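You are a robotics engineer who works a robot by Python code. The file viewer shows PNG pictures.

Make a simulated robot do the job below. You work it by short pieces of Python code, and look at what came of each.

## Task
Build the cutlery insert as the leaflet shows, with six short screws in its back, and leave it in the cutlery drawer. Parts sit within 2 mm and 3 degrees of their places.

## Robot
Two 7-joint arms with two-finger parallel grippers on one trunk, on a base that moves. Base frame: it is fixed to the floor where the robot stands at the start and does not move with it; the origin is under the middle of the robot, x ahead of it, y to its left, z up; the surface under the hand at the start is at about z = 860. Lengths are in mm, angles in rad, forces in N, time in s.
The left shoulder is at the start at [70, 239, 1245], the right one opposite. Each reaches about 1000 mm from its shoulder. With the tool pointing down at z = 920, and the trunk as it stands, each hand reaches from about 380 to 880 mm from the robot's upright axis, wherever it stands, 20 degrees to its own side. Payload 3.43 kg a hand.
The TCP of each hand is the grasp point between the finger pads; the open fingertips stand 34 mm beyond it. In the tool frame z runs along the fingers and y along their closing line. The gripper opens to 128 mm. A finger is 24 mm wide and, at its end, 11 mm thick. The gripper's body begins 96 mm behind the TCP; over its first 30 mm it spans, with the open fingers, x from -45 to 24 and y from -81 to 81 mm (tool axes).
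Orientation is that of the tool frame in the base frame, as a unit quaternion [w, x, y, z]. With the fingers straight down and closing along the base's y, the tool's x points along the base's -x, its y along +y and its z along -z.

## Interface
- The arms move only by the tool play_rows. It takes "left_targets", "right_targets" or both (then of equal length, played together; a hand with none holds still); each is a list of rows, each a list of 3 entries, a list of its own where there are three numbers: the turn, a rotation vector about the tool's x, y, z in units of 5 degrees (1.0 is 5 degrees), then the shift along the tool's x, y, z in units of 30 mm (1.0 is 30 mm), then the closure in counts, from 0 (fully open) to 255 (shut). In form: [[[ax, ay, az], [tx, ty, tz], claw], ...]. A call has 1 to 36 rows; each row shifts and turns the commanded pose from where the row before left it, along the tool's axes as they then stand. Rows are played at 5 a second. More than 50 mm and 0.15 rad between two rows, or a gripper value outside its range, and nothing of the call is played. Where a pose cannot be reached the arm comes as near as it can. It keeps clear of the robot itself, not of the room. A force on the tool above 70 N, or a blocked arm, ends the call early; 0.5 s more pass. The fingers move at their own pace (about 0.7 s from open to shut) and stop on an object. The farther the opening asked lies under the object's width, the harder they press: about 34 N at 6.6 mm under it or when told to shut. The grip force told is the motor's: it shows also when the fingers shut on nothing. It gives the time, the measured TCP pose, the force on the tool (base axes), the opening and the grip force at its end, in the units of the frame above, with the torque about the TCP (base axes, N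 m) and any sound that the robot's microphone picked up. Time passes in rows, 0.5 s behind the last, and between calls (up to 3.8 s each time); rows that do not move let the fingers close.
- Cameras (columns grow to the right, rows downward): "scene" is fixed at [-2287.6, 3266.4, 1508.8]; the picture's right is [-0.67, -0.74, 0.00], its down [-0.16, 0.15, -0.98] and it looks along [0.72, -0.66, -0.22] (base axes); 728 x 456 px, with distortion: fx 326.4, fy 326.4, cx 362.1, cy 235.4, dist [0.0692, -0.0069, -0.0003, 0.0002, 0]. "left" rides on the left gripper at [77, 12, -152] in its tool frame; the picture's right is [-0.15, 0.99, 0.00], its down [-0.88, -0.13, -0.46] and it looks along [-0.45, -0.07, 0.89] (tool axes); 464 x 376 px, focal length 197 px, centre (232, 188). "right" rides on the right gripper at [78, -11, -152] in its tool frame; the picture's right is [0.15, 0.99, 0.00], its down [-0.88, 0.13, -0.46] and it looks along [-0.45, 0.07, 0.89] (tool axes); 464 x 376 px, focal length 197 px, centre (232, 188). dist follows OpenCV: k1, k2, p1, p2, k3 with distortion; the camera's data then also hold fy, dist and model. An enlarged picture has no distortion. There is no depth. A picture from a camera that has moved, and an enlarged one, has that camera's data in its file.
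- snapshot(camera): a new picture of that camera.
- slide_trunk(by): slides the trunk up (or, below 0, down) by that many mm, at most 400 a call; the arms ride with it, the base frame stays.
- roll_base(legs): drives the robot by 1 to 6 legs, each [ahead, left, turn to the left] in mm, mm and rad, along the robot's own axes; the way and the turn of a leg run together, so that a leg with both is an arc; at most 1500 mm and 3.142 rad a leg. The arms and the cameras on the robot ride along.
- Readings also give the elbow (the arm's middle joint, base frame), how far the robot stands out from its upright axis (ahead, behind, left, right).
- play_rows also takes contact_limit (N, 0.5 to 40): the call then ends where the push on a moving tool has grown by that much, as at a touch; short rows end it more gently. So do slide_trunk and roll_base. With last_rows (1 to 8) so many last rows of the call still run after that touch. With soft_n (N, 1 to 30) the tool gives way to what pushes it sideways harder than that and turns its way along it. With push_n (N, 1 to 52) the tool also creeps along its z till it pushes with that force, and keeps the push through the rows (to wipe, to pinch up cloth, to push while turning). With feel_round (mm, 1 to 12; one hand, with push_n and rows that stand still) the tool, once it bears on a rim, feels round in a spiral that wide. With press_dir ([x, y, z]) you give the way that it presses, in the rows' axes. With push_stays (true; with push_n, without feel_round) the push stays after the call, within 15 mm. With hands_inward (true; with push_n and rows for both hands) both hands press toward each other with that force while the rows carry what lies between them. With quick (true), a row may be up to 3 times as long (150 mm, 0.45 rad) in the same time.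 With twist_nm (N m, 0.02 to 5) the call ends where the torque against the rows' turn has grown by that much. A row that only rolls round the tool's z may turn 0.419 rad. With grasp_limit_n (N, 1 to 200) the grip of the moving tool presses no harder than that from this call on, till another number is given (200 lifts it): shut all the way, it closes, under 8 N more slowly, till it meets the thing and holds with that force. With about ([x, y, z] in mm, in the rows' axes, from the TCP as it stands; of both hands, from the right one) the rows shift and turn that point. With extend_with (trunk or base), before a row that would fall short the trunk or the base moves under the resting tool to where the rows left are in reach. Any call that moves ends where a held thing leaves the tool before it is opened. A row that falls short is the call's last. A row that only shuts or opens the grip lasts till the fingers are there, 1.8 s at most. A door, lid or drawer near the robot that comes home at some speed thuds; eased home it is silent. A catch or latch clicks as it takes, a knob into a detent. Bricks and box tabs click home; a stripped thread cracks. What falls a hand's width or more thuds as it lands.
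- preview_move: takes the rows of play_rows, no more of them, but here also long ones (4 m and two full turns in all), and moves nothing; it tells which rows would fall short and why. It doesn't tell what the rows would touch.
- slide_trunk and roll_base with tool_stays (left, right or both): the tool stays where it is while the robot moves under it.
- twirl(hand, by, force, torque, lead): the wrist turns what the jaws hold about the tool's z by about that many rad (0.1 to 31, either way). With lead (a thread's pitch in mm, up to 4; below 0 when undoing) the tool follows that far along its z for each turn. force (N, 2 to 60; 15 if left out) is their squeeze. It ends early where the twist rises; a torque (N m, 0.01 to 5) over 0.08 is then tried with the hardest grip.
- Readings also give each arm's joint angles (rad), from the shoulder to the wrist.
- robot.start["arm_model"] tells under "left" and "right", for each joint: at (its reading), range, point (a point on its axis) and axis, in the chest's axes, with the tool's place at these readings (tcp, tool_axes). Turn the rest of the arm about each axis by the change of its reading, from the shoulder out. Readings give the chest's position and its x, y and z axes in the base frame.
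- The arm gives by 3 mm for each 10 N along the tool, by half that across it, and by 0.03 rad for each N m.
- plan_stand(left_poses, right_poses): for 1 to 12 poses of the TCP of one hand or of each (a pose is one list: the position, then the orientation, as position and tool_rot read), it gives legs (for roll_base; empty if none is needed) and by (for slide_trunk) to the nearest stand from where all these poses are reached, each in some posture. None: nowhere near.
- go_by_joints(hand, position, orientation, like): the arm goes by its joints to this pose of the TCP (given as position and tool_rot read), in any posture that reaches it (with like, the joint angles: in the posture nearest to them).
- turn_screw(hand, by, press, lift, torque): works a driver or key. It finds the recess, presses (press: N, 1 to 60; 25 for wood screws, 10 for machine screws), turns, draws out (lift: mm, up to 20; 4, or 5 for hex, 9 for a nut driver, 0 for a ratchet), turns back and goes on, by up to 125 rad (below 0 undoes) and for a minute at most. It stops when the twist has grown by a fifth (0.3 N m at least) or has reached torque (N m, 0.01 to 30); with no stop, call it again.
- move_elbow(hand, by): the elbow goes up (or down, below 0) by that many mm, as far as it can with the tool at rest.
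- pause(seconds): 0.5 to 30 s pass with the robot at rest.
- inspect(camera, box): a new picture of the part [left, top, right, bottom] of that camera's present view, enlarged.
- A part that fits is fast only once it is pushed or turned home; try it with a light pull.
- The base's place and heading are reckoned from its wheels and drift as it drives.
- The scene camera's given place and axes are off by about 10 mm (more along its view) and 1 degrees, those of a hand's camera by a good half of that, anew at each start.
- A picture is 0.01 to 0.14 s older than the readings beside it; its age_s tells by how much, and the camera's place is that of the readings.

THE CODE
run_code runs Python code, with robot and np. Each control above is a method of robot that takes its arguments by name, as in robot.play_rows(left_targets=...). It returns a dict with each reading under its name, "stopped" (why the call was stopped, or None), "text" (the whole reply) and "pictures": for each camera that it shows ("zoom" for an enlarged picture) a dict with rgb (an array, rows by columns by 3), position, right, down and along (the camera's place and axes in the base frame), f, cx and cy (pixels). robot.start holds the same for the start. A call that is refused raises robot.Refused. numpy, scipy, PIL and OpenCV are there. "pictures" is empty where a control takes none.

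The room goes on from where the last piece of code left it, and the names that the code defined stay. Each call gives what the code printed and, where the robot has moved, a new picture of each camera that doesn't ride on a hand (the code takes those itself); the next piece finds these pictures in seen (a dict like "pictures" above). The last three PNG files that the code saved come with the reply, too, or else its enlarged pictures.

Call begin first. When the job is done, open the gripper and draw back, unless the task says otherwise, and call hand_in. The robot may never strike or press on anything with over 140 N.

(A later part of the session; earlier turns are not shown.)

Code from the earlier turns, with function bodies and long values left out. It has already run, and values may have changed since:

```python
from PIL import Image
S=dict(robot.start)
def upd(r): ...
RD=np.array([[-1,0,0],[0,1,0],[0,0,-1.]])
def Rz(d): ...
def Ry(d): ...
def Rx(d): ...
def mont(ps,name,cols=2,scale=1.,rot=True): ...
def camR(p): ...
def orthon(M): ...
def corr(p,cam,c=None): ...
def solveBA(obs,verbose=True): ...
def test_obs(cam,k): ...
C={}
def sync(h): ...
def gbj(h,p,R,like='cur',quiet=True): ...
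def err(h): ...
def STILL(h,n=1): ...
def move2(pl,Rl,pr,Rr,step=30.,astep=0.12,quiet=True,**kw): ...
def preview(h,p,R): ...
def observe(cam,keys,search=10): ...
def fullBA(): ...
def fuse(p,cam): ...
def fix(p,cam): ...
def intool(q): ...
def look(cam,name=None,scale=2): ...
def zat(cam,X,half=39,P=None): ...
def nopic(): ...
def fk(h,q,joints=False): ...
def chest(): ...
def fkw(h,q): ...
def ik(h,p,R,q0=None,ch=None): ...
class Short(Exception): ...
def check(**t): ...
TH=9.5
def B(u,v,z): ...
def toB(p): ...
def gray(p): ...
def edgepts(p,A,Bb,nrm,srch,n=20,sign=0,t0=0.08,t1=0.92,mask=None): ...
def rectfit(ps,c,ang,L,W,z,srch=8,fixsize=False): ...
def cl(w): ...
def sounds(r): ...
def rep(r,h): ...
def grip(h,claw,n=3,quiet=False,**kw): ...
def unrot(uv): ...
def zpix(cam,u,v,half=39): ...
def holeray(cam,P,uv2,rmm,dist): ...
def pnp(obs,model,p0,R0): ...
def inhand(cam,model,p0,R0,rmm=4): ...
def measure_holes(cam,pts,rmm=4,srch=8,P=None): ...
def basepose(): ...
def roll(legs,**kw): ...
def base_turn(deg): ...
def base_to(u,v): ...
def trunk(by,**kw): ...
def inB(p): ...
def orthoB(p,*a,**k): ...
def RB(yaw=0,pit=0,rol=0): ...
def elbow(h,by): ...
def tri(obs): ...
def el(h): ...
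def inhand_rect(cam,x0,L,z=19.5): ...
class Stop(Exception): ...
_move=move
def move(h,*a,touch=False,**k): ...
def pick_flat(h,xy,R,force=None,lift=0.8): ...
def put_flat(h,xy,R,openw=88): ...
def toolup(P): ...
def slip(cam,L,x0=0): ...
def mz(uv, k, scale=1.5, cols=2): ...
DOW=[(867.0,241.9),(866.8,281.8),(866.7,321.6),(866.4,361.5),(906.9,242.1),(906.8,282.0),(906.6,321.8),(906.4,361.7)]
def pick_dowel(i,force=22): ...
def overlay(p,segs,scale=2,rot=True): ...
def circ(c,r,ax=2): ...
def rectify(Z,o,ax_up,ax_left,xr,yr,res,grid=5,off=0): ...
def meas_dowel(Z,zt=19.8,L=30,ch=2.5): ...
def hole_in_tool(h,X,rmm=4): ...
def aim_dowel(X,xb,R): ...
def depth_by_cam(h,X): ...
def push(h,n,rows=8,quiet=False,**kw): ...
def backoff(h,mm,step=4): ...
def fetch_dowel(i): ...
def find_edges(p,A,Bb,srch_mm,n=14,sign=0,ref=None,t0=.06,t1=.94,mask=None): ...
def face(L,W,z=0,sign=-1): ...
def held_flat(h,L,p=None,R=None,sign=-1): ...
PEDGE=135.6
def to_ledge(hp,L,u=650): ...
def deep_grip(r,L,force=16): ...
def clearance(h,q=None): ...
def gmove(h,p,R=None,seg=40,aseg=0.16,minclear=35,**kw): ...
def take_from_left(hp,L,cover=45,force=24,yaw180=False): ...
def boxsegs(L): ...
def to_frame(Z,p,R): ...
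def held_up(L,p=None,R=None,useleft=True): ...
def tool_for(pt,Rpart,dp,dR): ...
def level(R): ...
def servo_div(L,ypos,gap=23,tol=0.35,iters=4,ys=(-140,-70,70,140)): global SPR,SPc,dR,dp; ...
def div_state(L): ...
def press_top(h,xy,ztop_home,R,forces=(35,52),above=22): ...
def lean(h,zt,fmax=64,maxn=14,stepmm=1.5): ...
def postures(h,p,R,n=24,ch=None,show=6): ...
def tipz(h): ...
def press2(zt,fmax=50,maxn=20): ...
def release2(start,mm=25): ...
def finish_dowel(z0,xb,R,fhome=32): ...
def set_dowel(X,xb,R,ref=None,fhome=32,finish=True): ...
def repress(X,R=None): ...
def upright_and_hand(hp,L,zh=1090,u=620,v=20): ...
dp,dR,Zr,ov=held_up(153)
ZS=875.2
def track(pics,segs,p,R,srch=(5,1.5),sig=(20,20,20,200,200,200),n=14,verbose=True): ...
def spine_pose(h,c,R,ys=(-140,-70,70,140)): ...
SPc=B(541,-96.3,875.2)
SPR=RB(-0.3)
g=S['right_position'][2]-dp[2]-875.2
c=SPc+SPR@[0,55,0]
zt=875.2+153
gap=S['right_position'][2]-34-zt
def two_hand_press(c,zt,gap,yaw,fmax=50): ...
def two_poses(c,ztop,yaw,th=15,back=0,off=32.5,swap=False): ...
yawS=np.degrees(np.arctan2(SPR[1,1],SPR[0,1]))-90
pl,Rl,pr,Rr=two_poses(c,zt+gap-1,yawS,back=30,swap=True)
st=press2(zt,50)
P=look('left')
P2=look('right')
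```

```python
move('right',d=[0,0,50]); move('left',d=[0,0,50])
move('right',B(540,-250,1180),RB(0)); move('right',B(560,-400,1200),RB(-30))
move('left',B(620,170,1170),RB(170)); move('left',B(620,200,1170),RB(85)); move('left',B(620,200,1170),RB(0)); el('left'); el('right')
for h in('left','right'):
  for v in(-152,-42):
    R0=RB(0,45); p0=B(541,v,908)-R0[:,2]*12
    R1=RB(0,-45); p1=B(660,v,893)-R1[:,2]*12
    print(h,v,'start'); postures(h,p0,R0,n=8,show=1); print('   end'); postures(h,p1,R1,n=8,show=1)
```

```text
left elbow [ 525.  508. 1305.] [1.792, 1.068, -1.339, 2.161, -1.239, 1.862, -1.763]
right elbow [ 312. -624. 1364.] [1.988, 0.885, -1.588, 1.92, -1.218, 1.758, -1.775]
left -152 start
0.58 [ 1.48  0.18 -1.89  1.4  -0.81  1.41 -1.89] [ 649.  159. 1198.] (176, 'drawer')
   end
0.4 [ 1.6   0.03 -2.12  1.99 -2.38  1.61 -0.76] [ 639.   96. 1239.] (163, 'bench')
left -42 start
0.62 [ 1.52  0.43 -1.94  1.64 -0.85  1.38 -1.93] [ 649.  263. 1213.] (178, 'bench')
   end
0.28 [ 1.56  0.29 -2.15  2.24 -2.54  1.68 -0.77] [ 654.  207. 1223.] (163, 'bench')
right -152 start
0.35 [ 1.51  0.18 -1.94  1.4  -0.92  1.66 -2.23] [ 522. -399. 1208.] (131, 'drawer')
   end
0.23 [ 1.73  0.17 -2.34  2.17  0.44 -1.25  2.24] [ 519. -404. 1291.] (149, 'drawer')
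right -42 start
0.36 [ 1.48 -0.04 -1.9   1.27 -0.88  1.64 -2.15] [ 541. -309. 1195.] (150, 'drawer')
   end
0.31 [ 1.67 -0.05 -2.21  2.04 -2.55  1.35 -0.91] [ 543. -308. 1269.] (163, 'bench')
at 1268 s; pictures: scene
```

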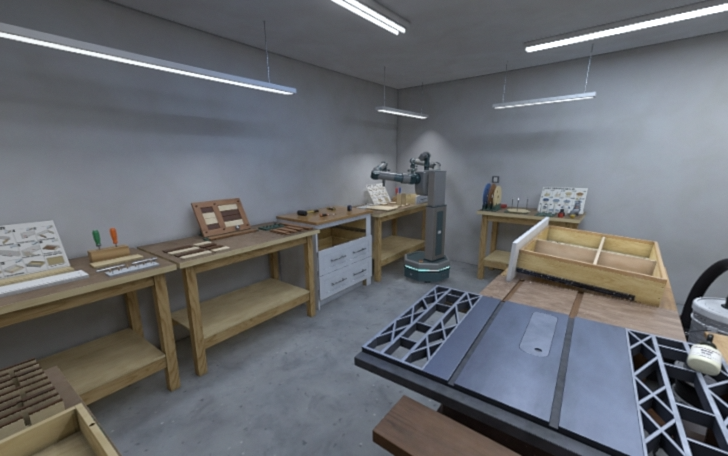

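```python
R0=level(SPR)@RD.T@Ry(45)@RD
com=SPc+SPR@[0,55,-34]
grip('left',cl(50),quiet=True)
move('left',B(680,60,1100),RB(0,15))
gmove('left',com-R0[:,2]*130,R0)
move('left',com-R0[:,2]*90,R0,step=10,hold=2)
P=look('left')
segs=[([x,55+y,-153],[x,55+y,0]) for x in(-33,) for y in(7.5,-7.5)]
ov=overlay(P,[[SPc+SPR@np.array(a,float),SPc+SPR@np.array(b,float)] for a,b in segs+[s[:2] for s in face(66,330)]])
move('left',com-R0[:,2]*12,R0,step=6,contact_limit=4,hold=2,quiet=False)
P2=look('left')
mont([ov.resize((696,564)),Image.fromarray(P2['rgb']).rotate(180).resize((696,564))],'z1.png')
```

```text
left clear (104, 'leaflet') elbow [ 648.  263. 1193.]
[left t=1280] p=[550.8, 48.8, 916.6] err=[ 1.8 -0.3 -1.5] [2. 4. 0.] F=[0.28, -0.49, 0.34] T=[0.0, 0.03, 0.02] w=50.0 g=0.0
    stops so far: 1
at 1280 s; pictures: scene, z1.png
```

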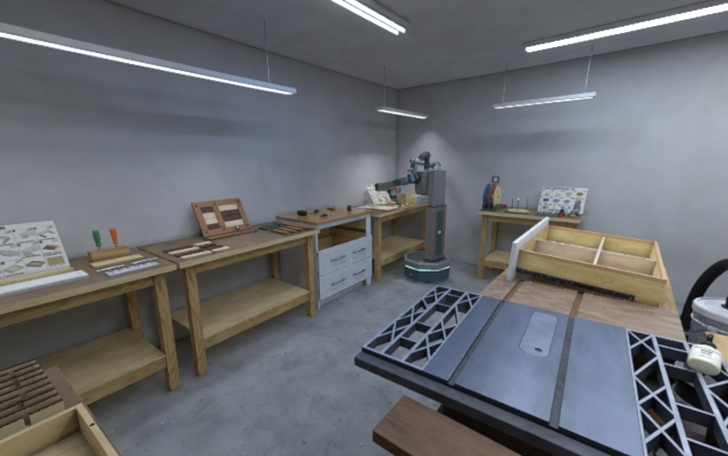

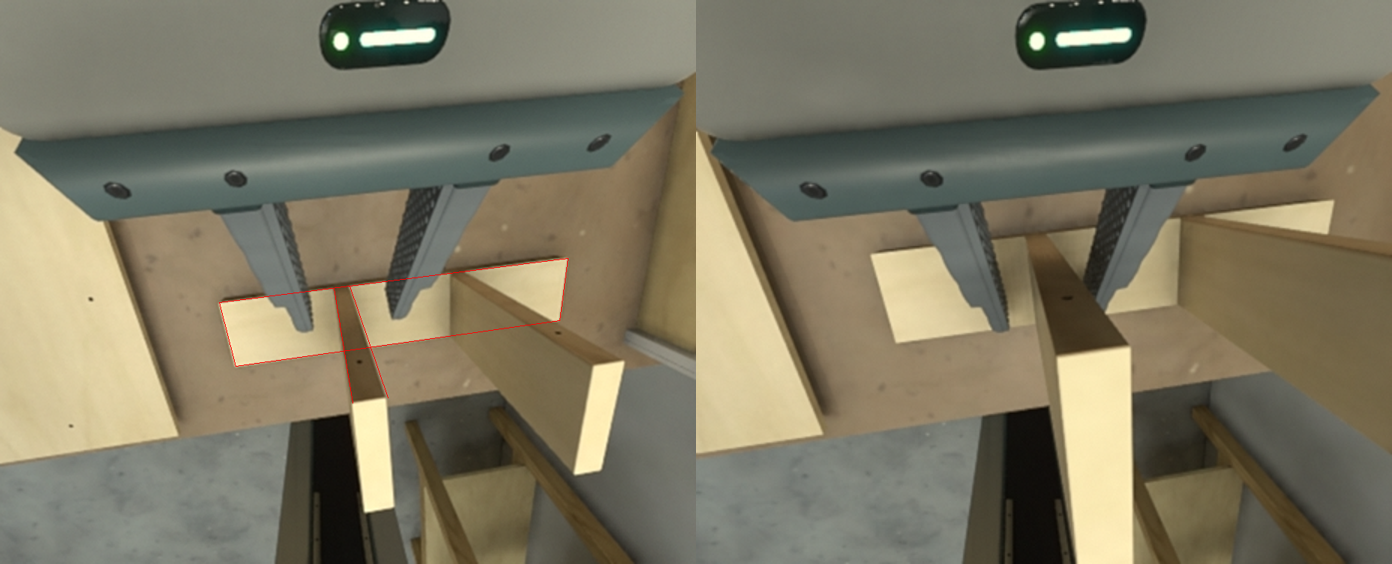

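```python
grip('left',cl(22),n=2,quiet=True); grip('left',255,n=5,grasp_limit_n=200)
Pa=look('left')
move('left',d=[0,0,26],step=4,hold=3,quiet=False)
Pb=look('left')
def about(h,cpt_tool,cw,R): return cw-R@cpt_tool
ct=np.array([0,0,12.])
gmove('left',about('left',ct,B(565,-42,937),RB(0,22)),RB(0,22),astep=0.04,step=8)
gmove('left',about('left',ct,B(590,-42,937),RB(0,0)),RB(0,0),astep=0.04,step=8,hold=0)
rep(upd(robot.pause(seconds=0.5)),'left')
Pc=look('left')
mont([Pa,Pb,Pc],'z1.png',cols=3)
```

```text
[left t=1283] p=[550.6, 49.1, 916.3] err=[ 1.6  0.  -1.8] [-2.  2. -0.] F=[-0.4, 0.59, -0.01] T=[-0.05, 0.02, 0.01] w=14.3 g=34.3
    stops so far: 1
[left t=1285] p=[549.8, 48.9, 943.5] err=[ 0.8 -0.2 -0.6] [5. 1. 1.] F=[0.15, -0.15, -4.26] T=[0.19, -0.01, 0.01] w=14.3 g=33.9
    stops so far: 1
left clear (235, 'leaflet') elbow [ 642.  296. 1197.]
left clear (275, 'leaflet') elbow [ 644.  292. 1220.]
[left t=1293] p=[591.0, 54.7, 948.9] err=[ 2.2 -1.3 -0.1] [-0.  2.  0.] F=[0.09, -0.3, -3.92] T=[0.23, 0.07, -0.03] w=14.3 g=34.0
    stops so far: 1
at 1293 s; pictures: scene, z1.png
```

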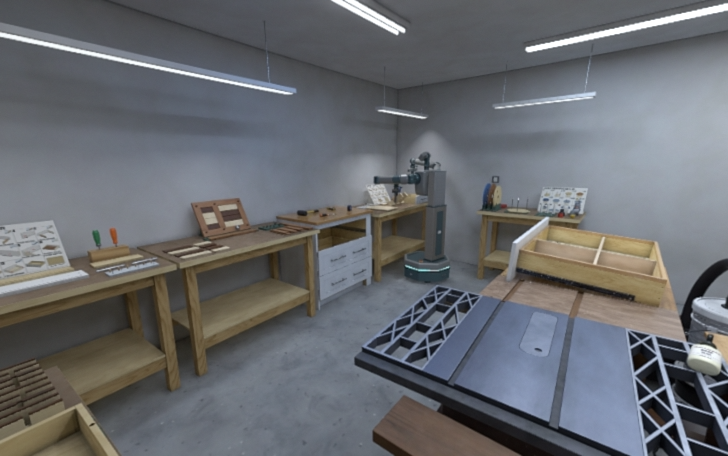

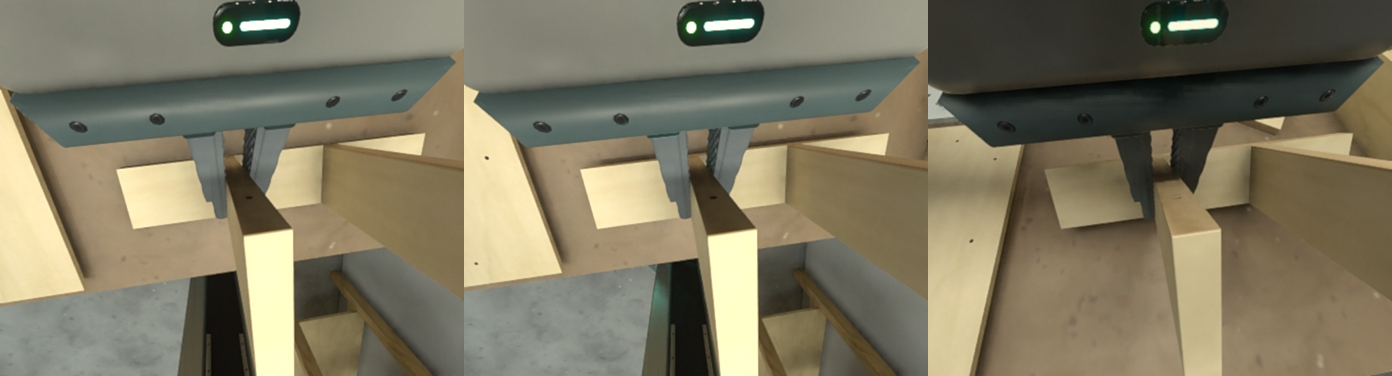

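```python
gmove('left',about('left',ct,B(610,-42,932),RB(0,-22)),RB(0,-22),astep=0.04,step=8)
gmove('left',about('left',ct,B(620,-42,915),RB(0,-45)),RB(0,-45),astep=0.04,step=8)
Pa=look('left')
move('left',d=[0,0,-28],step=1,contact_limit=5,touch=True)
grip('left',cl(50),n=3)
move('left',d=-C['left'][1][:,2]*40,step=8)
gmove('left',B(600,-42,1030),RB(0,-20))
move('left',B(640,-97,1050),RB(0),claw=0,hold=2)
Pc=look('left')
mont([Pa,Pc],'z1.png',scale=1.4)
```

```text
left clear (258, 'bench') elbow [ 651.  260. 1231.]
left clear (185, 'bench') elbow [ 656.  188. 1217.]
[left t=1307] p=[612.7, 57.9, 901.8] err=[ 2.6 -1.6  0. ] [ 2. -1. -3.] F=[0.0, 0.2, -3.8] T=[0.09, 0.01, -0.01] w=14.3 g=34.1
    stops so far: 1
    stopped in row 24 (left hand): the force on the tool changed by as much as was asked; the commanded pose now lies on the row's line, as far along as the tool got
[left t=1308] p=[612.4, 58.2, 901.5] err=[ 2.3 -1.3 -0.3] [ 4. -1. -2.] F=[0.32, -0.23, -0.73] T=[-0.01, 0.02, -0.01] w=50.7 g=0.0
    stops so far: 1
left clear (332, 'leaflet') elbow [ 636.  261. 1340.]
at 1313 s; pictures: scene, z1.png
```

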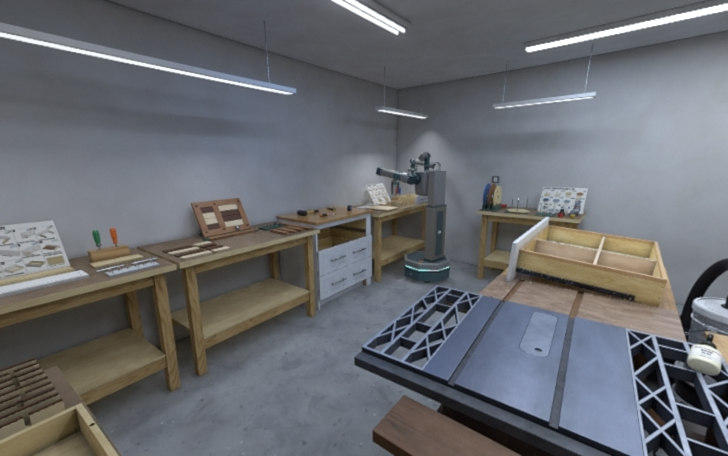

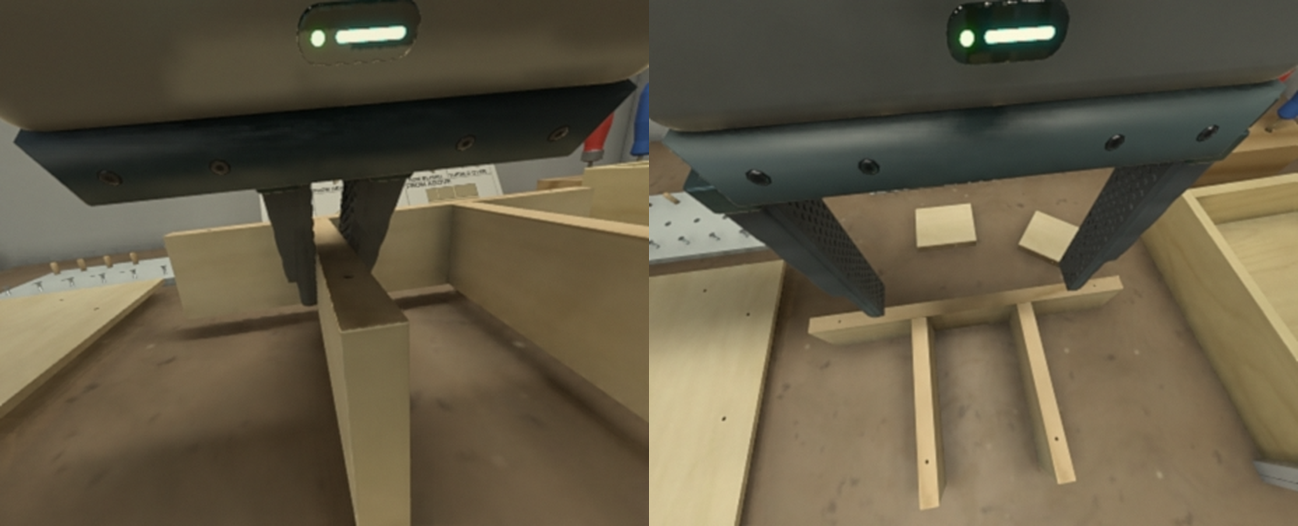

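```python
# frame coordinates (pilot edge up): origin on the wall's centre line, a toward the short dividers, b toward the end without the 21 % divider
FH={'w1':(0,-135),'w2':(0,135),'l1':(-130.5,-55),'l2':(-130.5,55),'s1':(59.5,-95),'s2':(59.5,15)}
def fit2d(model,pts):
    m=np.array(model,float);p=np.array(pts)[:,:2]; mc=m.mean(0);pc=p.mean(0)
    a=m-mc;b=p-pc; th=np.arctan2((a[:,0]*b[:,1]-a[:,1]*b[:,0]).sum(),(a*b).sum())
    R=np.array([[np.cos(th),-np.sin(th)],[np.sin(th),np.cos(th)]]); o=pc-R@mc
    res=(p-o)@R-m
    return o,np.degrees(th),res
def fpt(o,yaw,ab,z): return np.r_[o,z]+Rz(yaw)@np.array([ab[0],ab[1],0.])
Fo=B(661,-98,0)[:2];Fy=TH
ks=['w1','w2','l1','l2']
pts=measure_holes('left',[fpt(Fo,Fy,FH[k],926.2) for k in ks],1.4,9,Pc); print(pts)
ok=[i for i,p in enumerate(pts) if p is not None]
Fo,Fy,res=fit2d([FH[ks[i]] for i in ok],[pts[i] for i in ok]); print(toB([*Fo,0]),Fy-TH,res.round(2))
for yaw in(90,-90):
    R0=Rz(Fy+yaw)@RD; p0=fpt(Fo,Fy,(0,0),908)
    R1=Rz(TH)@Ry(-90)@Rz(yaw)@RD; p1=B(590,-97,1021)
    print(yaw,'start'); postures('left',p0,R0,n=8,show=1); print('   end'); postures('left',p1,R1,n=14,show=3)
nopic()
```

```text
[array([ 691.97405897, -120.10337277,  926.2       ]), array([648.34614151, 145.76671983, 926.2       ]), array([551.11513486, -62.31946461, 926.2       ]), array([533.30761993,  45.78031426, 926.2       ])]
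[663.49847925 -97.98692969   0.        ] -0.1643717186199556 [[-0.45  0.32]
 [-0.37 -0.25]
 [ 0.43  0.19]
 [ 0.39 -0.25]]
90 start
0.7 [ 1.59  0.34 -1.87  1.76 -1.6   1.28  0.07] [ 653.  226. 1240.] (223, 'leaflet')
   end
0.26 [ 0.06 -0.04 -0.95  2.25 -1.28 -1.3   2.36] [256. 153. 816.] (74, 'bench')
0.26 [ 0.   -0.09 -0.91  2.25 -1.3  -1.22  2.33] [231. 142. 816.] (86, 'bench')
-90 start
   end
0.26 [-0.02 -0.11 -0.88  2.25 -1.3  -1.18 -0.82] [219. 136. 817.] (92, 'bench')
0.26 [-0.01 -0.09 -0.9   2.25 -1.3  -1.2  -0.81] [225. 140. 816.] (89, 'bench')
0.26 [-0.05 -0.13 -0.86  2.25 -1.31 -1.14 -0.83] [205. 129. 819.] (97, 'bench')
at 1313 s; pictures: n.png
```

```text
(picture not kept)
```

```python
def pick_short(c0,ang):
    Rg=Rz(ang)@RD
    move('left',[c0[0],c0[1],1000],Rg,claw=cl(88))
    move('left',[c0[0],c0[1],965],Rg,hold=2)
    P=look('left'); r=rectfit(P,c0[:2],ang,82.5,66,875.2,srch=14,fixsize=True); r=rectfit(P,r[:2],r[2],82.5,66,875.2,fixsize=True); Rg=Rz(r[2])@RD
    assert np.linalg.norm(r[:2]-c0[:2])<25
    pick_flat('left',r[:2],Rg,force=12,lift=0.3)
    move('left',d=[0,0,8],step=3)
    return held_flat('left',82.5)
def put_ledge(hp,u):
    move('left',B(u,PEDGE+9+hp[0][0],C['left'][0][2]),RB(90),step=10,astep=0.06)
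    _move('left',B(u,PEDGE+9+hp[0][0],912),step=0.8,contact_limit=1.5)
    grip('left',cl(86),n=3,quiet=True)
    move('left',d=[0,0,60],step=10)
move('left',B(740,-180,1050),RB(54))
hp=pick_short(B(757,-232,0),63.35)
move('left',B(740,-215,930),step=6)
move('left',B(735,-100,932),RB(90),step=10,astep=0.06); hp=held_flat('left',82.5,*hp,sign=0)
move('left',B(735,146,932),step=10); hp=held_flat('left',82.5,*hp,sign=0)
put_ledge(hp,590)
move('left',B(700,50,1000),RB(90))
hp=pick_short(B(805,-80,0),TH+89)
move('left',B(790,-70,932),step=6)
move('left',B(735,60,932),RB(90),step=10); hp=held_flat('left',82.5,*hp,sign=0)
put_ledge(hp,715)
move('left',B(650,60,1050),RB(90))
P=look('left','l.png')
```

```text
rect [ 784.26 -101.54   63.22   82.54   66.  ] n [20, 20, 20, 20] mad 0.09
rect [ 784.26 -101.54   63.22   82.54   66.  ] n [20, 20, 20, 20] mad 0.09
[left t=1323] p=[785.4, -101.6, 893.5] err=[ 1.1 -0.1  0. ] [ 1. -2.  2.] F=[0.3, 0.0, 1.2] T=[-0.08, -0.03, -0.05] w=88.0 g=0.1
    stops so far: 1
    stopped in row 7 (left hand): the force on the tool changed by as much as was asked; the commanded pose now lies on the row's line, as far along as the tool got
[left t=1326] p=[785.5, -101.8, 893.7] err=[ 1.2 -0.3 -0.1] [ 3.  2. -1.] F=[0.39, 0.07, 0.42] T=[-0.02, -0.05, 0.03] w=65.8 g=10.1
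    stops so far: 1
 track shift [ 0.73 -0.26  0.44] turn deg [ 0.12 -0.2   0.03] inl [14, 14, 24, 23] of 75 mad 0.03
  held at [ 0.73 -0.26 19.94] [ 0.12 -0.2   0.03]
 track shift [-0.13 -0.06  0.39] turn deg [ 0.04 -0.14 -0.03] inl [14, 14, 17, 22] of 73 mad 0.04
  held at [ 0.6  -0.32 20.33] [ 0.16 -0.34 -0.  ]
 track shift [ 0.18  0.02 -0.36] turn deg [-0.46  0.36  0.01] inl [14, 13, 19, 23] of 74 mad 0.05
  held at [ 0.78 -0.3  19.97] [-0.3   0.02  0.  ]
[left t=1347] p=[559.2, 241.0, 914.9] err=[1.3 0.2 0. ] [ 1.  2. -0.] F=[0.3, -0.4, -0.8] T=[0.01, -0.01, 0.01] w=65.8 g=10.0
    stops so far: 1
    stopped in row 25 (left hand): the force on the tool changed by as much as was asked; the commanded pose now lies on the row's line, as far along as the tool got
rect [806.94  53.7   98.31  82.51  65.97] n [20, 20, 20, 20] mad 0.1
rect [806.94  53.7   98.31  82.51  65.97] n [20, 20, 20, 20] mad 0.1
[left t=1360] p=[807.8, 51.6, 894.3] err=[ 0.9 -2.1  0. ] [ 0.  0. -8.] F=[0.3, 0.1, -0.5] T=[-0.02, -0.03, -0.01] w=87.8 g=0.1
    stops so far: 1
    stopped in row 9 (left hand): the force on the tool changed by as much as was asked; the commanded pose now lies on the row's line, as far along as the tool got
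[left t=1364] p=[807.9, 52.1, 894.4] err=[ 1.  -1.6 -0.2] [ 0.  0. -5.] F=[-0.11, 0.14, 0.32] T=[-0.03, -0.01, 0.03] w=65.8 g=9.7
    stops so far: 1
 track shift [-1.76 -0.35  0.4 ] turn deg [ 0.04 -0.31  0.08] inl [14, 14, 17, 23] of 74 mad 0.03
  held at [-1.76 -0.35 19.9 ] [ 0.04 -0.31  0.08]
 track shift [-0.05 -0.03  0.14] turn deg [-0.24 -0.23 -0.07] inl [14, 14, 16, 23] of 75 mad 0.03
  held at [-1.8  -0.38 20.04] [-0.2  -0.54  0.  ]
[left t=1378] p=[685.2, 259.2, 916.1] err=[3.6 0.4 0. ] [1. 2. 1.] F=[0.7, 0.5, 0.9] T=[0.0, -0.03, -0.02] w=65.8 g=10.0
    stops so far: 1
    stopped in row 22 (left hand): the force on the tool changed by as much as was asked; the commanded pose now lies on the row's line, as far along as the tool got
at 1382 s; pictures: scene, l.png
```

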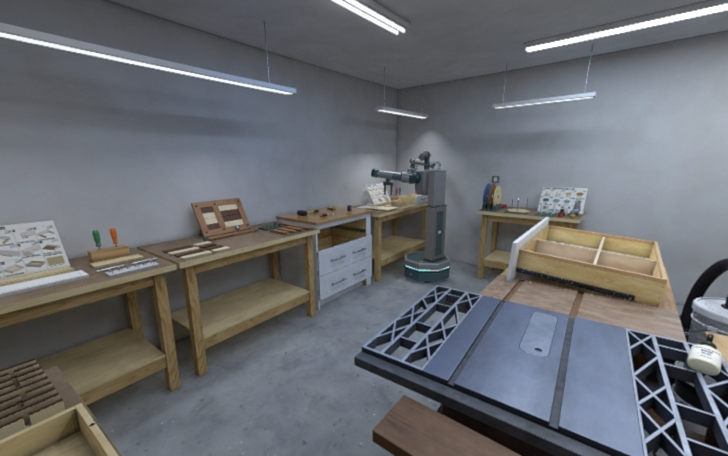

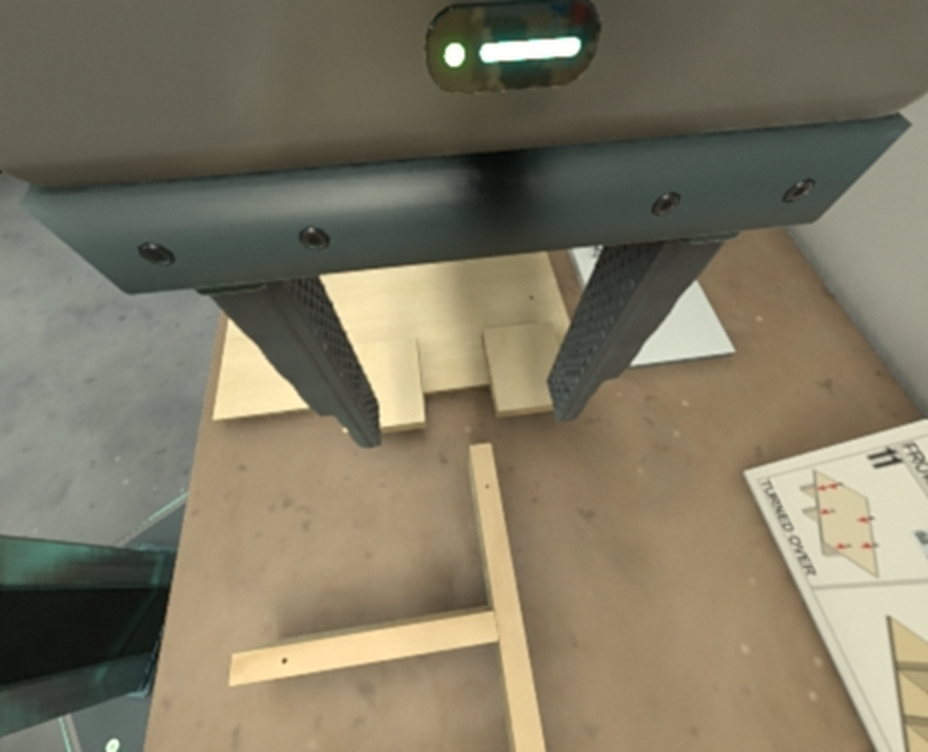

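```python
def grab_wall(h,Fo,Fy,tyaw,b=0,ztop=926.2,depth=52):
    R=Rz(Fy+tyaw)@RD; g=fpt(Fo,Fy,(0,b),ztop-depth+34)
    move(h,g+[0,0,85],R,claw=cl(45))
    move(h,g,R,step=6,contact_limit=4)
    grip(h,cl(22),n=2,quiet=True); grip(h,255,n=5,grasp_limit_n=200)
    assert 13<S[h+'_width']<16
    return g,R
def set_down(h,mm=14,openw=45,lim=6):
    r=_move(h,d=[0,0,-mm],step=1,contact_limit=lim)
    assert r['stopped'] and 'as much as' in r['stopped']
    grip(h,cl(openw),n=3,quiet=True)
gbj('left',B(663,-90,1020),RB(90))
g,R=grab_wall('left',Fo,Fy,90)
move('left',d=[0,0,10],step=3,hold=2,quiet=False)
move('left',B(615,-130,918),RB(0),step=6,astep=0.05)
set_down('left')
move('left',d=[0,0,90],step=15)
move('left',B(615,-110,1030),RB(90)); move('left',B(615,-110,1030),RB(180),claw=0,hold=2); el('left')
P=look('left','l.png')
Fo=B(615,-130,0)[:2];Fy=TH-90
FH={'w1':(0,-135),'w2':(0,135),'l1':(-130,-55),'l2':(-130,55),'s1':(60,-95),'s2':(60,15)}
def find_frame(h,Fo,Fy,ks,z=926.0,P=None,srch=8):
    pts=measure_holes(h,[fpt(Fo,Fy,FH[k],z) for k in ks],1.4,srch,P)
    ok=[i for i,p in enumerate(pts) if p is not None]
    o,y,res=fit2d([FH[ks[i]] for i in ok],[pts[i] for i in ok]); print('frame',toB([*o,0]).round(2),'yaw %.2f'%(y-TH),[ks[i] for i in ok],res.round(2).tolist()); return o,y
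Fo,Fy=find_frame('left',Fo,Fy,['w1','w2','l1','l2'],P=P)
R1=Rz(TH)@Rx(-90)@Rz(180)@RD
postures('left',B(610,-65,1021),R1,n=14,show=3)
```

```text
[left t=1394] p=[669.4, 12.1, 910.0] err=[-1.2 -0.8  1.8] [ 4. -1.  3.] F=[0.82, -0.49, 0.03] T=[-0.12, -0.24, -0.01] w=14.9 g=34.2
    stops so far: 1
[left t=1395] p=[672.1, 12.0, 916.8] err=[ 1.5 -0.9 -1.4] [0. 0. 3.] F=[0.49, -0.3, -4.18] T=[0.02, -0.15, 0.03] w=14.9 g=34.0
    stops so far: 1
[left t=1405] p=[628.7, -28.2, 908.2] err=[ 0.7 -1.5  0. ] [ 2. -2.  2.] F=[-0.1, -0.2, -3.3] T=[-0.16, -0.23, -0.01] w=14.9 g=34.1
    stops so far: 1
    stopped in row 14 (left hand): the force on the tool changed by as much as was asked; the commanded pose now lies on the row's line, as far along as the tool got
left elbow [ 644.  219. 1352.] [1.84, 0.319, -1.855, 1.922, -1.4, 1.299, 1.773]
frame [ 615.44 -130.26    0.  ] yaw -89.86 ['w1', 'w2', 'l1', 'l2'] [[-0.14, 0.44], [0.43, 0.68], [-0.78, -2.14], [0.49, 1.01]]
0.43 [ 0.43  0.81 -0.74  2.08 -1.04  0.5   0.41] [439. 459. 978.] (46, 'bench')
0.43 [ 0.66  0.92 -1.08  2.08 -0.58  0.32 -0.  ] [ 477.  481. 1039.] (106, 'bench')
0.43 [ 0.37  0.76 -0.65  2.08 -1.13  0.56  0.48] [426. 448. 959.] (27, 'bench')
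at 1415 s; pictures: scene, l.png
```

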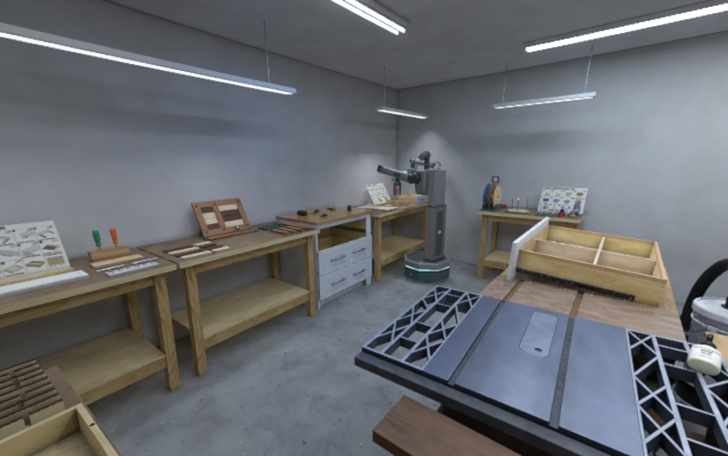

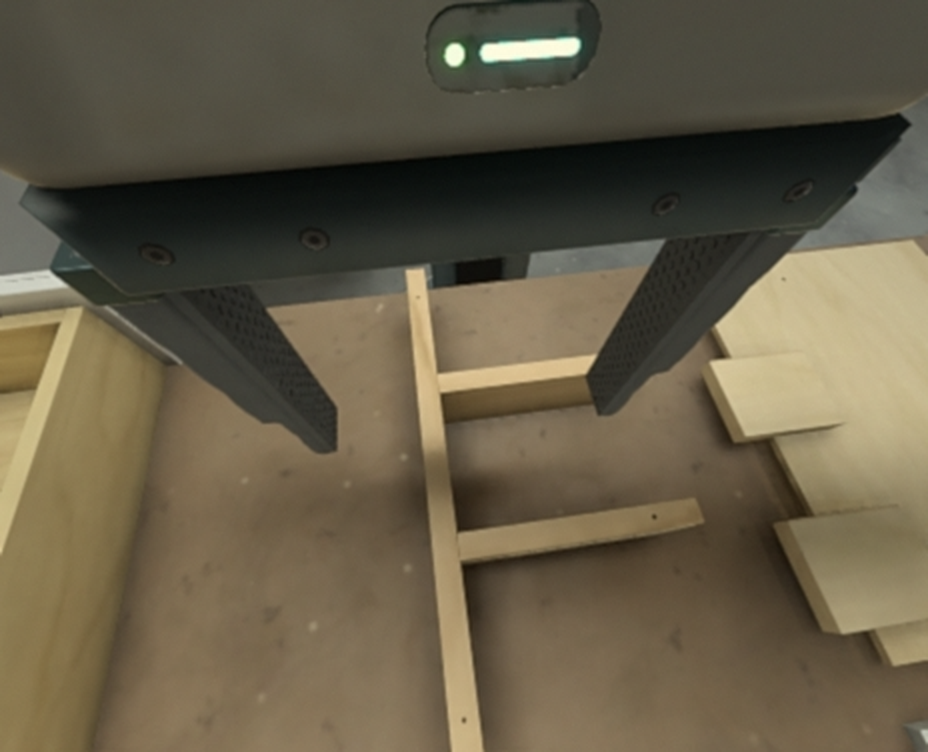

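```python
trunk(100)
gbj('right',B(560,-400,1280),RB(-30))
gbj('left',B(615,-130,1040),RB(180))
g,R=grab_wall('left',Fo,Fy,270)
move('left',d=[0,0,12],step=3)
def tiltR(th): return Rz(TH)@Rx(-th)@Rz(180)@RD
for th in(15,30,45,60,75,90):
    z=860+48*np.cos(np.radians(th))+160*np.sin(np.radians(th))+14
    gmove('left',B(612,-130+65*th/90,z),tiltR(th),astep=0.045,step=9,minclear=45)
el('left')
rep(upd(robot.pause(seconds=0.5)),'left')
P=look('left','l.png')
```

```text
trunk [110.5, 5.2, 1348.0] None
[left t=1426] p=[629.4, -27.4, 909.0] err=[ 0.9 -0.5  0.8] [-0.  2. -4.] F=[0.23, -0.17, 0.08] T=[0.14, -0.06, -0.01] w=14.6 g=33.8
    stops so far: 1
left clear (272, 'leaflet') elbow [ 650.  254. 1316.]
left clear (286, 'leaflet') elbow [ 633.  329. 1308.]
left clear (285, 'bench') elbow [ 609.  395. 1286.]
left clear (252, 'bench') elbow [ 578.  437. 1266.]
left clear (198, 'bench') elbow [ 582.  437. 1288.]
left clear (130, 'bench') elbow [ 577.  432. 1248.]
left elbow [ 577.  432. 1248.] [1.304, 0.829, -2.168, 1.927, -2.128, -0.637, 1.583]
[left t=1442] p=[612.9, 37.6, 1032.4] err=[-1.4  0.7 -1.6] [ 4.  0. -2.] F=[0.18, -0.03, -4.57] T=[0.01, 0.0, -0.02] w=14.6 g=33.7
    stops so far: 1
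at 1442 s; pictures: scene, l.png
```

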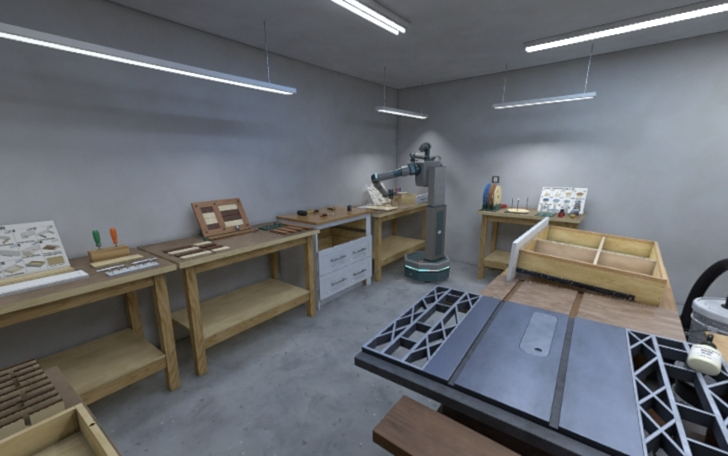

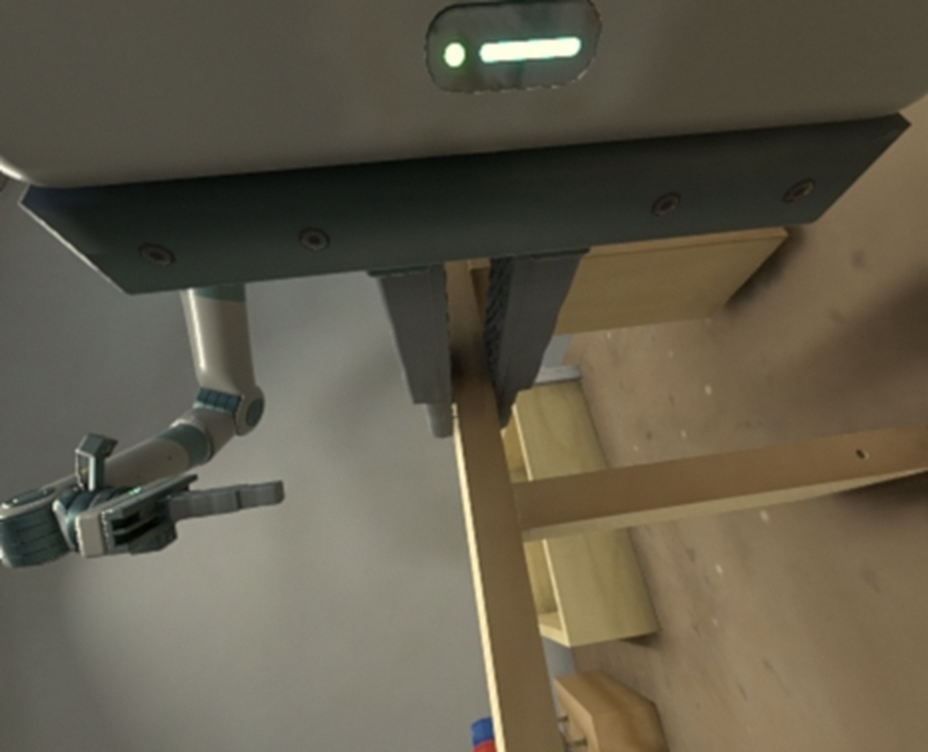

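```python
set_down('left',22,openw=45,lim=6)
gmove('left',C['left'][0]+B(0,75,0),step=8)
gmove('left',B(612,60,1090),tiltR(70)); el('left')
gmove('left',B(612,60,1130),tiltR(40)); el('left')
gmove('left',B(612,80,1160),tiltR(0)); el('left')
print(S['left_joint angles'])
```

```text
[left t=1446] p=[613.6, 36.1, 1020.4] err=[-0.7 -0.8  0. ] [-0.  0. -2.] F=[0.8, -0.1, -0.2] T=[-0.06, 0.02, -0.01] w=14.6 g=34.1
    stops so far: 1
    stopped in row 18 (left hand): the force on the tool changed by as much as was asked; the commanded pose now lies on the row's line, as far along as the tool got
left clear (117, 'bench') elbow [ 547.  479. 1259.]
left clear (265, 'bench') elbow [ 510.  529. 1382.]
left elbow [ 510.  529. 1382.] [1.857, 1.115, -2.525, 2.154, -2.616, -0.377, 2.176]
Traceback (most recent call last):
  File "code94", line 5, in <module>
    gmove('left',B(612,60,1130),tiltR(40)); el('left')
    ~~~~~^^^^^^^^^^^^^^^^^^^^^^^^^^^^^^^^^
  File "code61", line 18, in gmove
    check(**{h+'_targets':pr})
    ~~~~~^^^^^^^^^^^^^^^^^^^^^
  File "code17", line 31, in check
    if 'every row is in reach' not in r['text']: raise Short(r['text'])
                                                 ^^^^^^^^^^^^^^^^^^^^^^
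Short: left hand would fall short: row 2, 3, 4, 5 (row 2: joint 3, 5 at its end (1 is at the shoulder); short by 7.0 mm and 0.087 rad; another posture of the arm reaches the last pose; with extend_with the robot looks for a place from which the rows are in reach)
at 1454 s; pictures: scene
```

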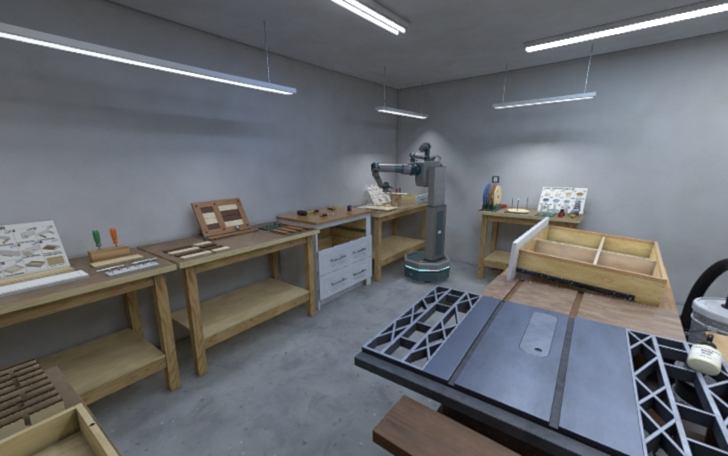

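```python
gmove('left',B(660,170,1250),tiltR(75)); el('left')
gbj('left',B(640,220,1250),RB(90),like=[1.8,0.9,-1.5,2.0,-1.3,1.7,-0.2]); el('left')
move('left',B(570,-70,1160),RB(90),claw=cl(60),hold=3); el('left')
P=look('left','l.png')
ZS=1027.7
SPc=B(612,-80,ZS); SPR=RB(-90)   # x toward the pilot edge (+v), y along +u
SEGS=face(66,330)
SPc,SPR,P=spine_pose('left',SPc,SPR); print(toB(SPc),np.degrees(np.arctan2(SPR[1,1],SPR[0,1]))-TH)
HR=measure_holes('left',[SPc+SPR@[a,b,0] for b in(-95,15) for a in(15,-15)],P=P); print([None if x is None else (SPR.T@(x-SPc)).round(2) for x in HR])
```

```text
Traceback (most recent call last):
  File "code95", line 2, in <module>
    gmove('left',B(660,170,1250),tiltR(75)); el('left')
    ~~~~~^^^^^^^^^^^^^^^^^^^^^^^^^^^^^^^^^^
  File "code61", line 18, in gmove
    check(**{h+'_targets':pr})
    ~~~~~^^^^^^^^^^^^^^^^^^^^^
  File "code17", line 31, in check
    if 'every row is in reach' not in r['text']: raise Short(r['text'])
                                                 ^^^^^^^^^^^^^^^^^^^^^^
Short: left hand would fall short: row 2, 3, 4, 5, 6, 7 (row 2: joint 3, 5 at its end (1 is at the shoulder); short by 5.0 mm and 0.0 rad; another posture of the arm reaches the last pose; with extend_with the robot looks for a place from which the rows are in reach)
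at 1454 s; pictures: scene
```

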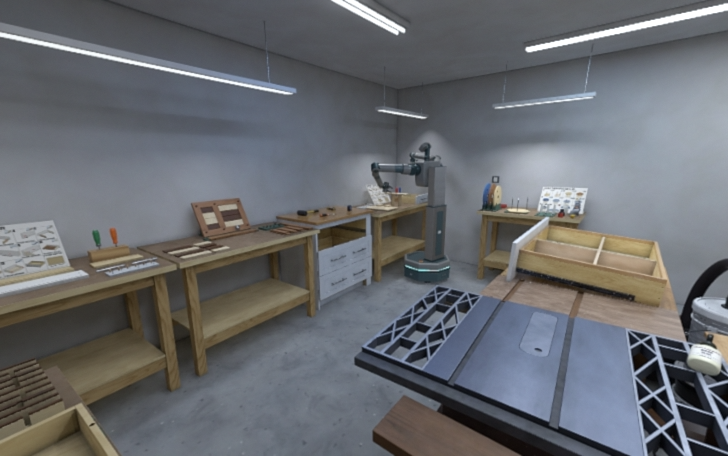

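```python
trunk(100)
gbj('left',B(640,200,1280),RB(90),like=[1.8,0.9,-1.5,2.0,-1.3,1.7,-0.2]); el('left')
trunk(-130)
gbj('right',B(560,-400,1250),RB(-30))
gbj('left',B(620,150,1170),RB(90)); el('left')
move('left',B(570,-70,1160),RB(90),claw=cl(60),hold=3); el('left')
P=look('left','l.png')
ZS=1027.7
SPc=B(612,-80,ZS); SPR=RB(-90)   # x toward the pilot edge (+v), y along +u
SEGS=face(66,330)
SPc,SPR,P=spine_pose('left',SPc,SPR); print(toB(SPc),np.degrees(np.arctan2(SPR[1,1],SPR[0,1]))-TH)
HR=measure_holes('left',[SPc+SPR@[a,b,0] for b in(-95,15) for a in(15,-15)],P=P); print([None if x is None else (SPR.T@(x-SPc)).round(2) for x in HR])
```

```text
trunk [108.8, 7.2, 1449.1] None
left elbow [ 517.  516. 1494.] [1.758, 1.107, -1.609, 2.196, -1.429, 1.625, -0.255]
trunk [107.0, 8.0, 1328.5] None
left elbow [ 550.  484. 1391.] [1.841, 0.988, -1.642, 2.231, -1.361, 1.602, -0.105]
left elbow [ 642.  261. 1417.] [1.805, 0.417, -1.635, 2.1, -1.372, 1.491, 0.321]
 track shift [ 0.1  -0.4  -0.14] turn deg [0.02 0.02 0.07] inl [50, 54, 40, 40] of 185 mad 0.05
[ 611.6020371   -79.90024195 1027.84080636] -0.07420652517513382
[array([ 14.92, -94.86,  -0.  ]), array([-15.07, -94.82,  -0.  ]), array([14.94, 15.06, -0.  ]), array([-15.06,  15.06,  -0.  ])]
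at 1469 s; pictures: scene, l.png
```

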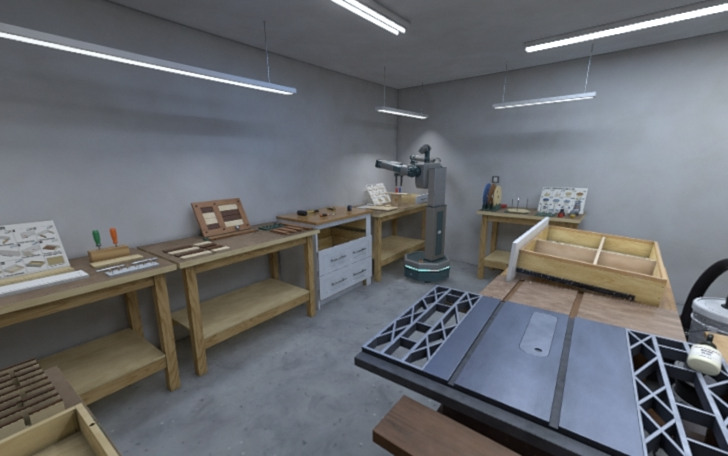

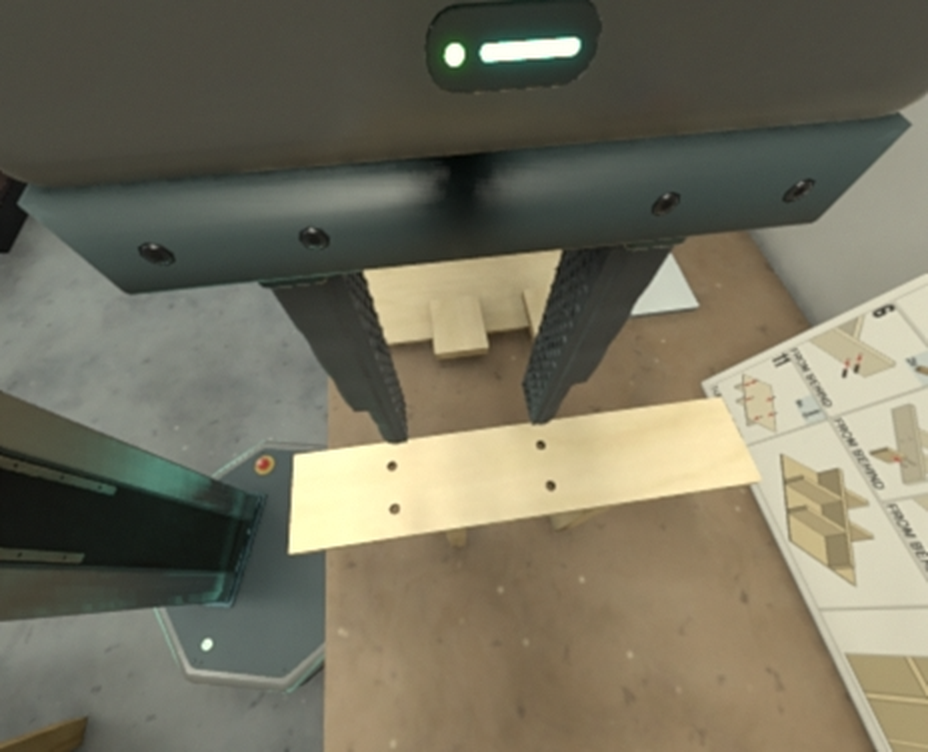

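```python
move('left',B(600,120,1160),RB(45))
grip('right',255,quiet=True,grasp_limit_n=25)
move('right',B(640,-300,1200),RB(-100)); move('right',B(680,-200,1170),RB(-178)); el('right')
Rh=RB(-180,-15); cpt=SPc+SPR@[0,55,0]
def hold_down(h,cpt,Rh,F=14):
    ph=cpt-Rh@[9.5,0,33.8]
    gmove(h,ph+[0,0,50],Rh); move(h,ph+[0,0,10],step=8)
    _move(h,ph+[0,0,-6],step=0.8,contact_limit=2.5)
    _move(h,d=[0,0,-F/2.2],step=1.5,hold=2); rep(upd(robot.pause(seconds=0.5)),h); el(h)
hold_down('right',cpt,Rh)
def fetch_dowel(i):
    u,v=DOW[i]
    move('left',B(u-60,v-30,1100),RB(0),claw=cl(28))
    move('left',B(u-10,v,990),RB(0))
    gbj('left',B(u,v,965),RB(0))
    pick_dowel(i,force=25)
    assert 5<S['left_width']<8.5
    P=look('left'); Z=zat('left',P['tp']+P['tR']@[0,0,36],39,P)
    xb,xt=meas_dowel(Z); assert abs(xb)<4 and abs(xb-xt)<2.5
    return xb
xb=fetch_dowel(4)
move('left',B(640,200,1160),RB(45))
move('left',B(520,50,1165),RB(90)); el('left')
set_dowel(HR[0],xb,RB(90),ref=HR[1],fhome=36)
rep(upd(robot.pause(seconds=0.5)),'right')
grip('left',cl(40),quiet=True)
P=look('left'); mont([P,zat('left',HR[0],39,P)],'z1.png',scale=1.2)
```

```text
right elbow [ 471. -469. 1443.] [1.89, 0.37, -1.801, 1.674, -1.285, 1.428, 0.99]
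right clear (260, 'leaflet') elbow [ 532. -356. 1396.]
[right t=1487] p=[671.1, 29.6, 1063.5] err=[ 0.9 -1.5  0. ] [-2. -0.  2.] F=[0.6, 1.6, -0.1] T=[0.04, 0.01, -0.02] w=0.0 g=13.6
    stops so far: 1
    stopped in row 15 (right hand): the force on the tool changed by as much as was asked; the commanded pose now lies on the row's line, as far along as the tool got
LARGE ERR
[right t=1489] p=[670.8, 29.7, 1063.3] err=[ 0.6 -1.4  6.2] [-2. -2.  0.] F=[-0.79, -3.19, 16.02] T=[-0.12, 0.01, 0.01] w=0.0 g=13.5
    stops so far: 1
[right t=1489] p=[670.9, 29.8, 1063.3] err=[ 0.7 -1.3  6.2] [-4. -2.  0.] F=[-0.92, -3.66, 16.88] T=[-0.1, -0.05, 0.08] w=0.0 g=14.1
    stops so far: 1
right elbow [ 537. -353. 1369.] [1.688, 0.065, -1.847, 1.389, -1.18, 1.464, 1.025]
[left t=1502] p=[856.1, 389.6, 909.7] err=[1.6 1.1 0.2] [-4. -2.  2.] F=[-0.01, 0.01, -0.01] T=[-0.01, 0.02, 0.0] w=6.2 g=27.5
    stops so far: 1
[left t=1505] p=[855.0, 387.5, 974.1] err=[ 0.5 -1.   0.6] [-4. -2.  2.] F=[-0.5, -0.2, -0.5] T=[0.0, 0.01, -0.04] w=6.2 g=27.4
    stops so far: 1
dowel x bottom 0.30 top -0.70
left elbow [ 620.  371. 1378.] [1.676, 0.689, -1.464, 2.435, -1.389, 1.621, 0.407]
hole in tool [ 1.67 -1.48 89.86] offset [ 1.06 -1.52  0.  ] world [ 517.82  -65.29 1027.88]
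  low hover off [ 0.48 -0.93  0.  ]
  low hover off [0.22 0.21 0.  ]
[left t=1521] p=[520.9, 20.7, 1072.8] err=[-0.7  0.4  0. ] [-0.  6. -3.] F=[-1.0, 0.4, 0.5] T=[0.03, 0.07, 0.0] w=6.2 g=27.0
    stops so far: 1
    stopped in row 22 (left hand): the force on the tool changed by as much as was asked; the commanded pose now lies on the row's line, as far along as the tool got
depth at touch 4.9
[left t=1532] p=[521.3, 21.1, 1085.5] err=[-0.4  1.1  0. ] [ 1.  4. -0.] F=[-0.3, 0.4, 0.0] T=[0.0, 0.01, 0.07] w=0.1 g=26.9
    stops so far: 1
    stopped in row 13 (left hand): the force on the tool changed by as much as was asked; the commanded pose now lies on the row's line, as far along as the tool got
[left t=1536] p=[520.2, 21.3, 1081.4] err=[-1.5  1.3  0. ] [ 1.  4. -0.] F=[-4.01, 3.09, 30.29] T=[0.1, 0.23, 0.05] w=0.1 g=27.0
    stops so far: 1
dowel stands 19.5 proud
[right t=1540] p=[670.4, 30.6, 1063.8] err=[ 0.2 -0.5  6.7] [ 2. -2. -0.] F=[-0.6, 0.49, 0.74] T=[0.0, 0.01, -0.03] w=0.0 g=13.1
    stops so far: 1
at 1541 s; pictures: scene, z1.png
```

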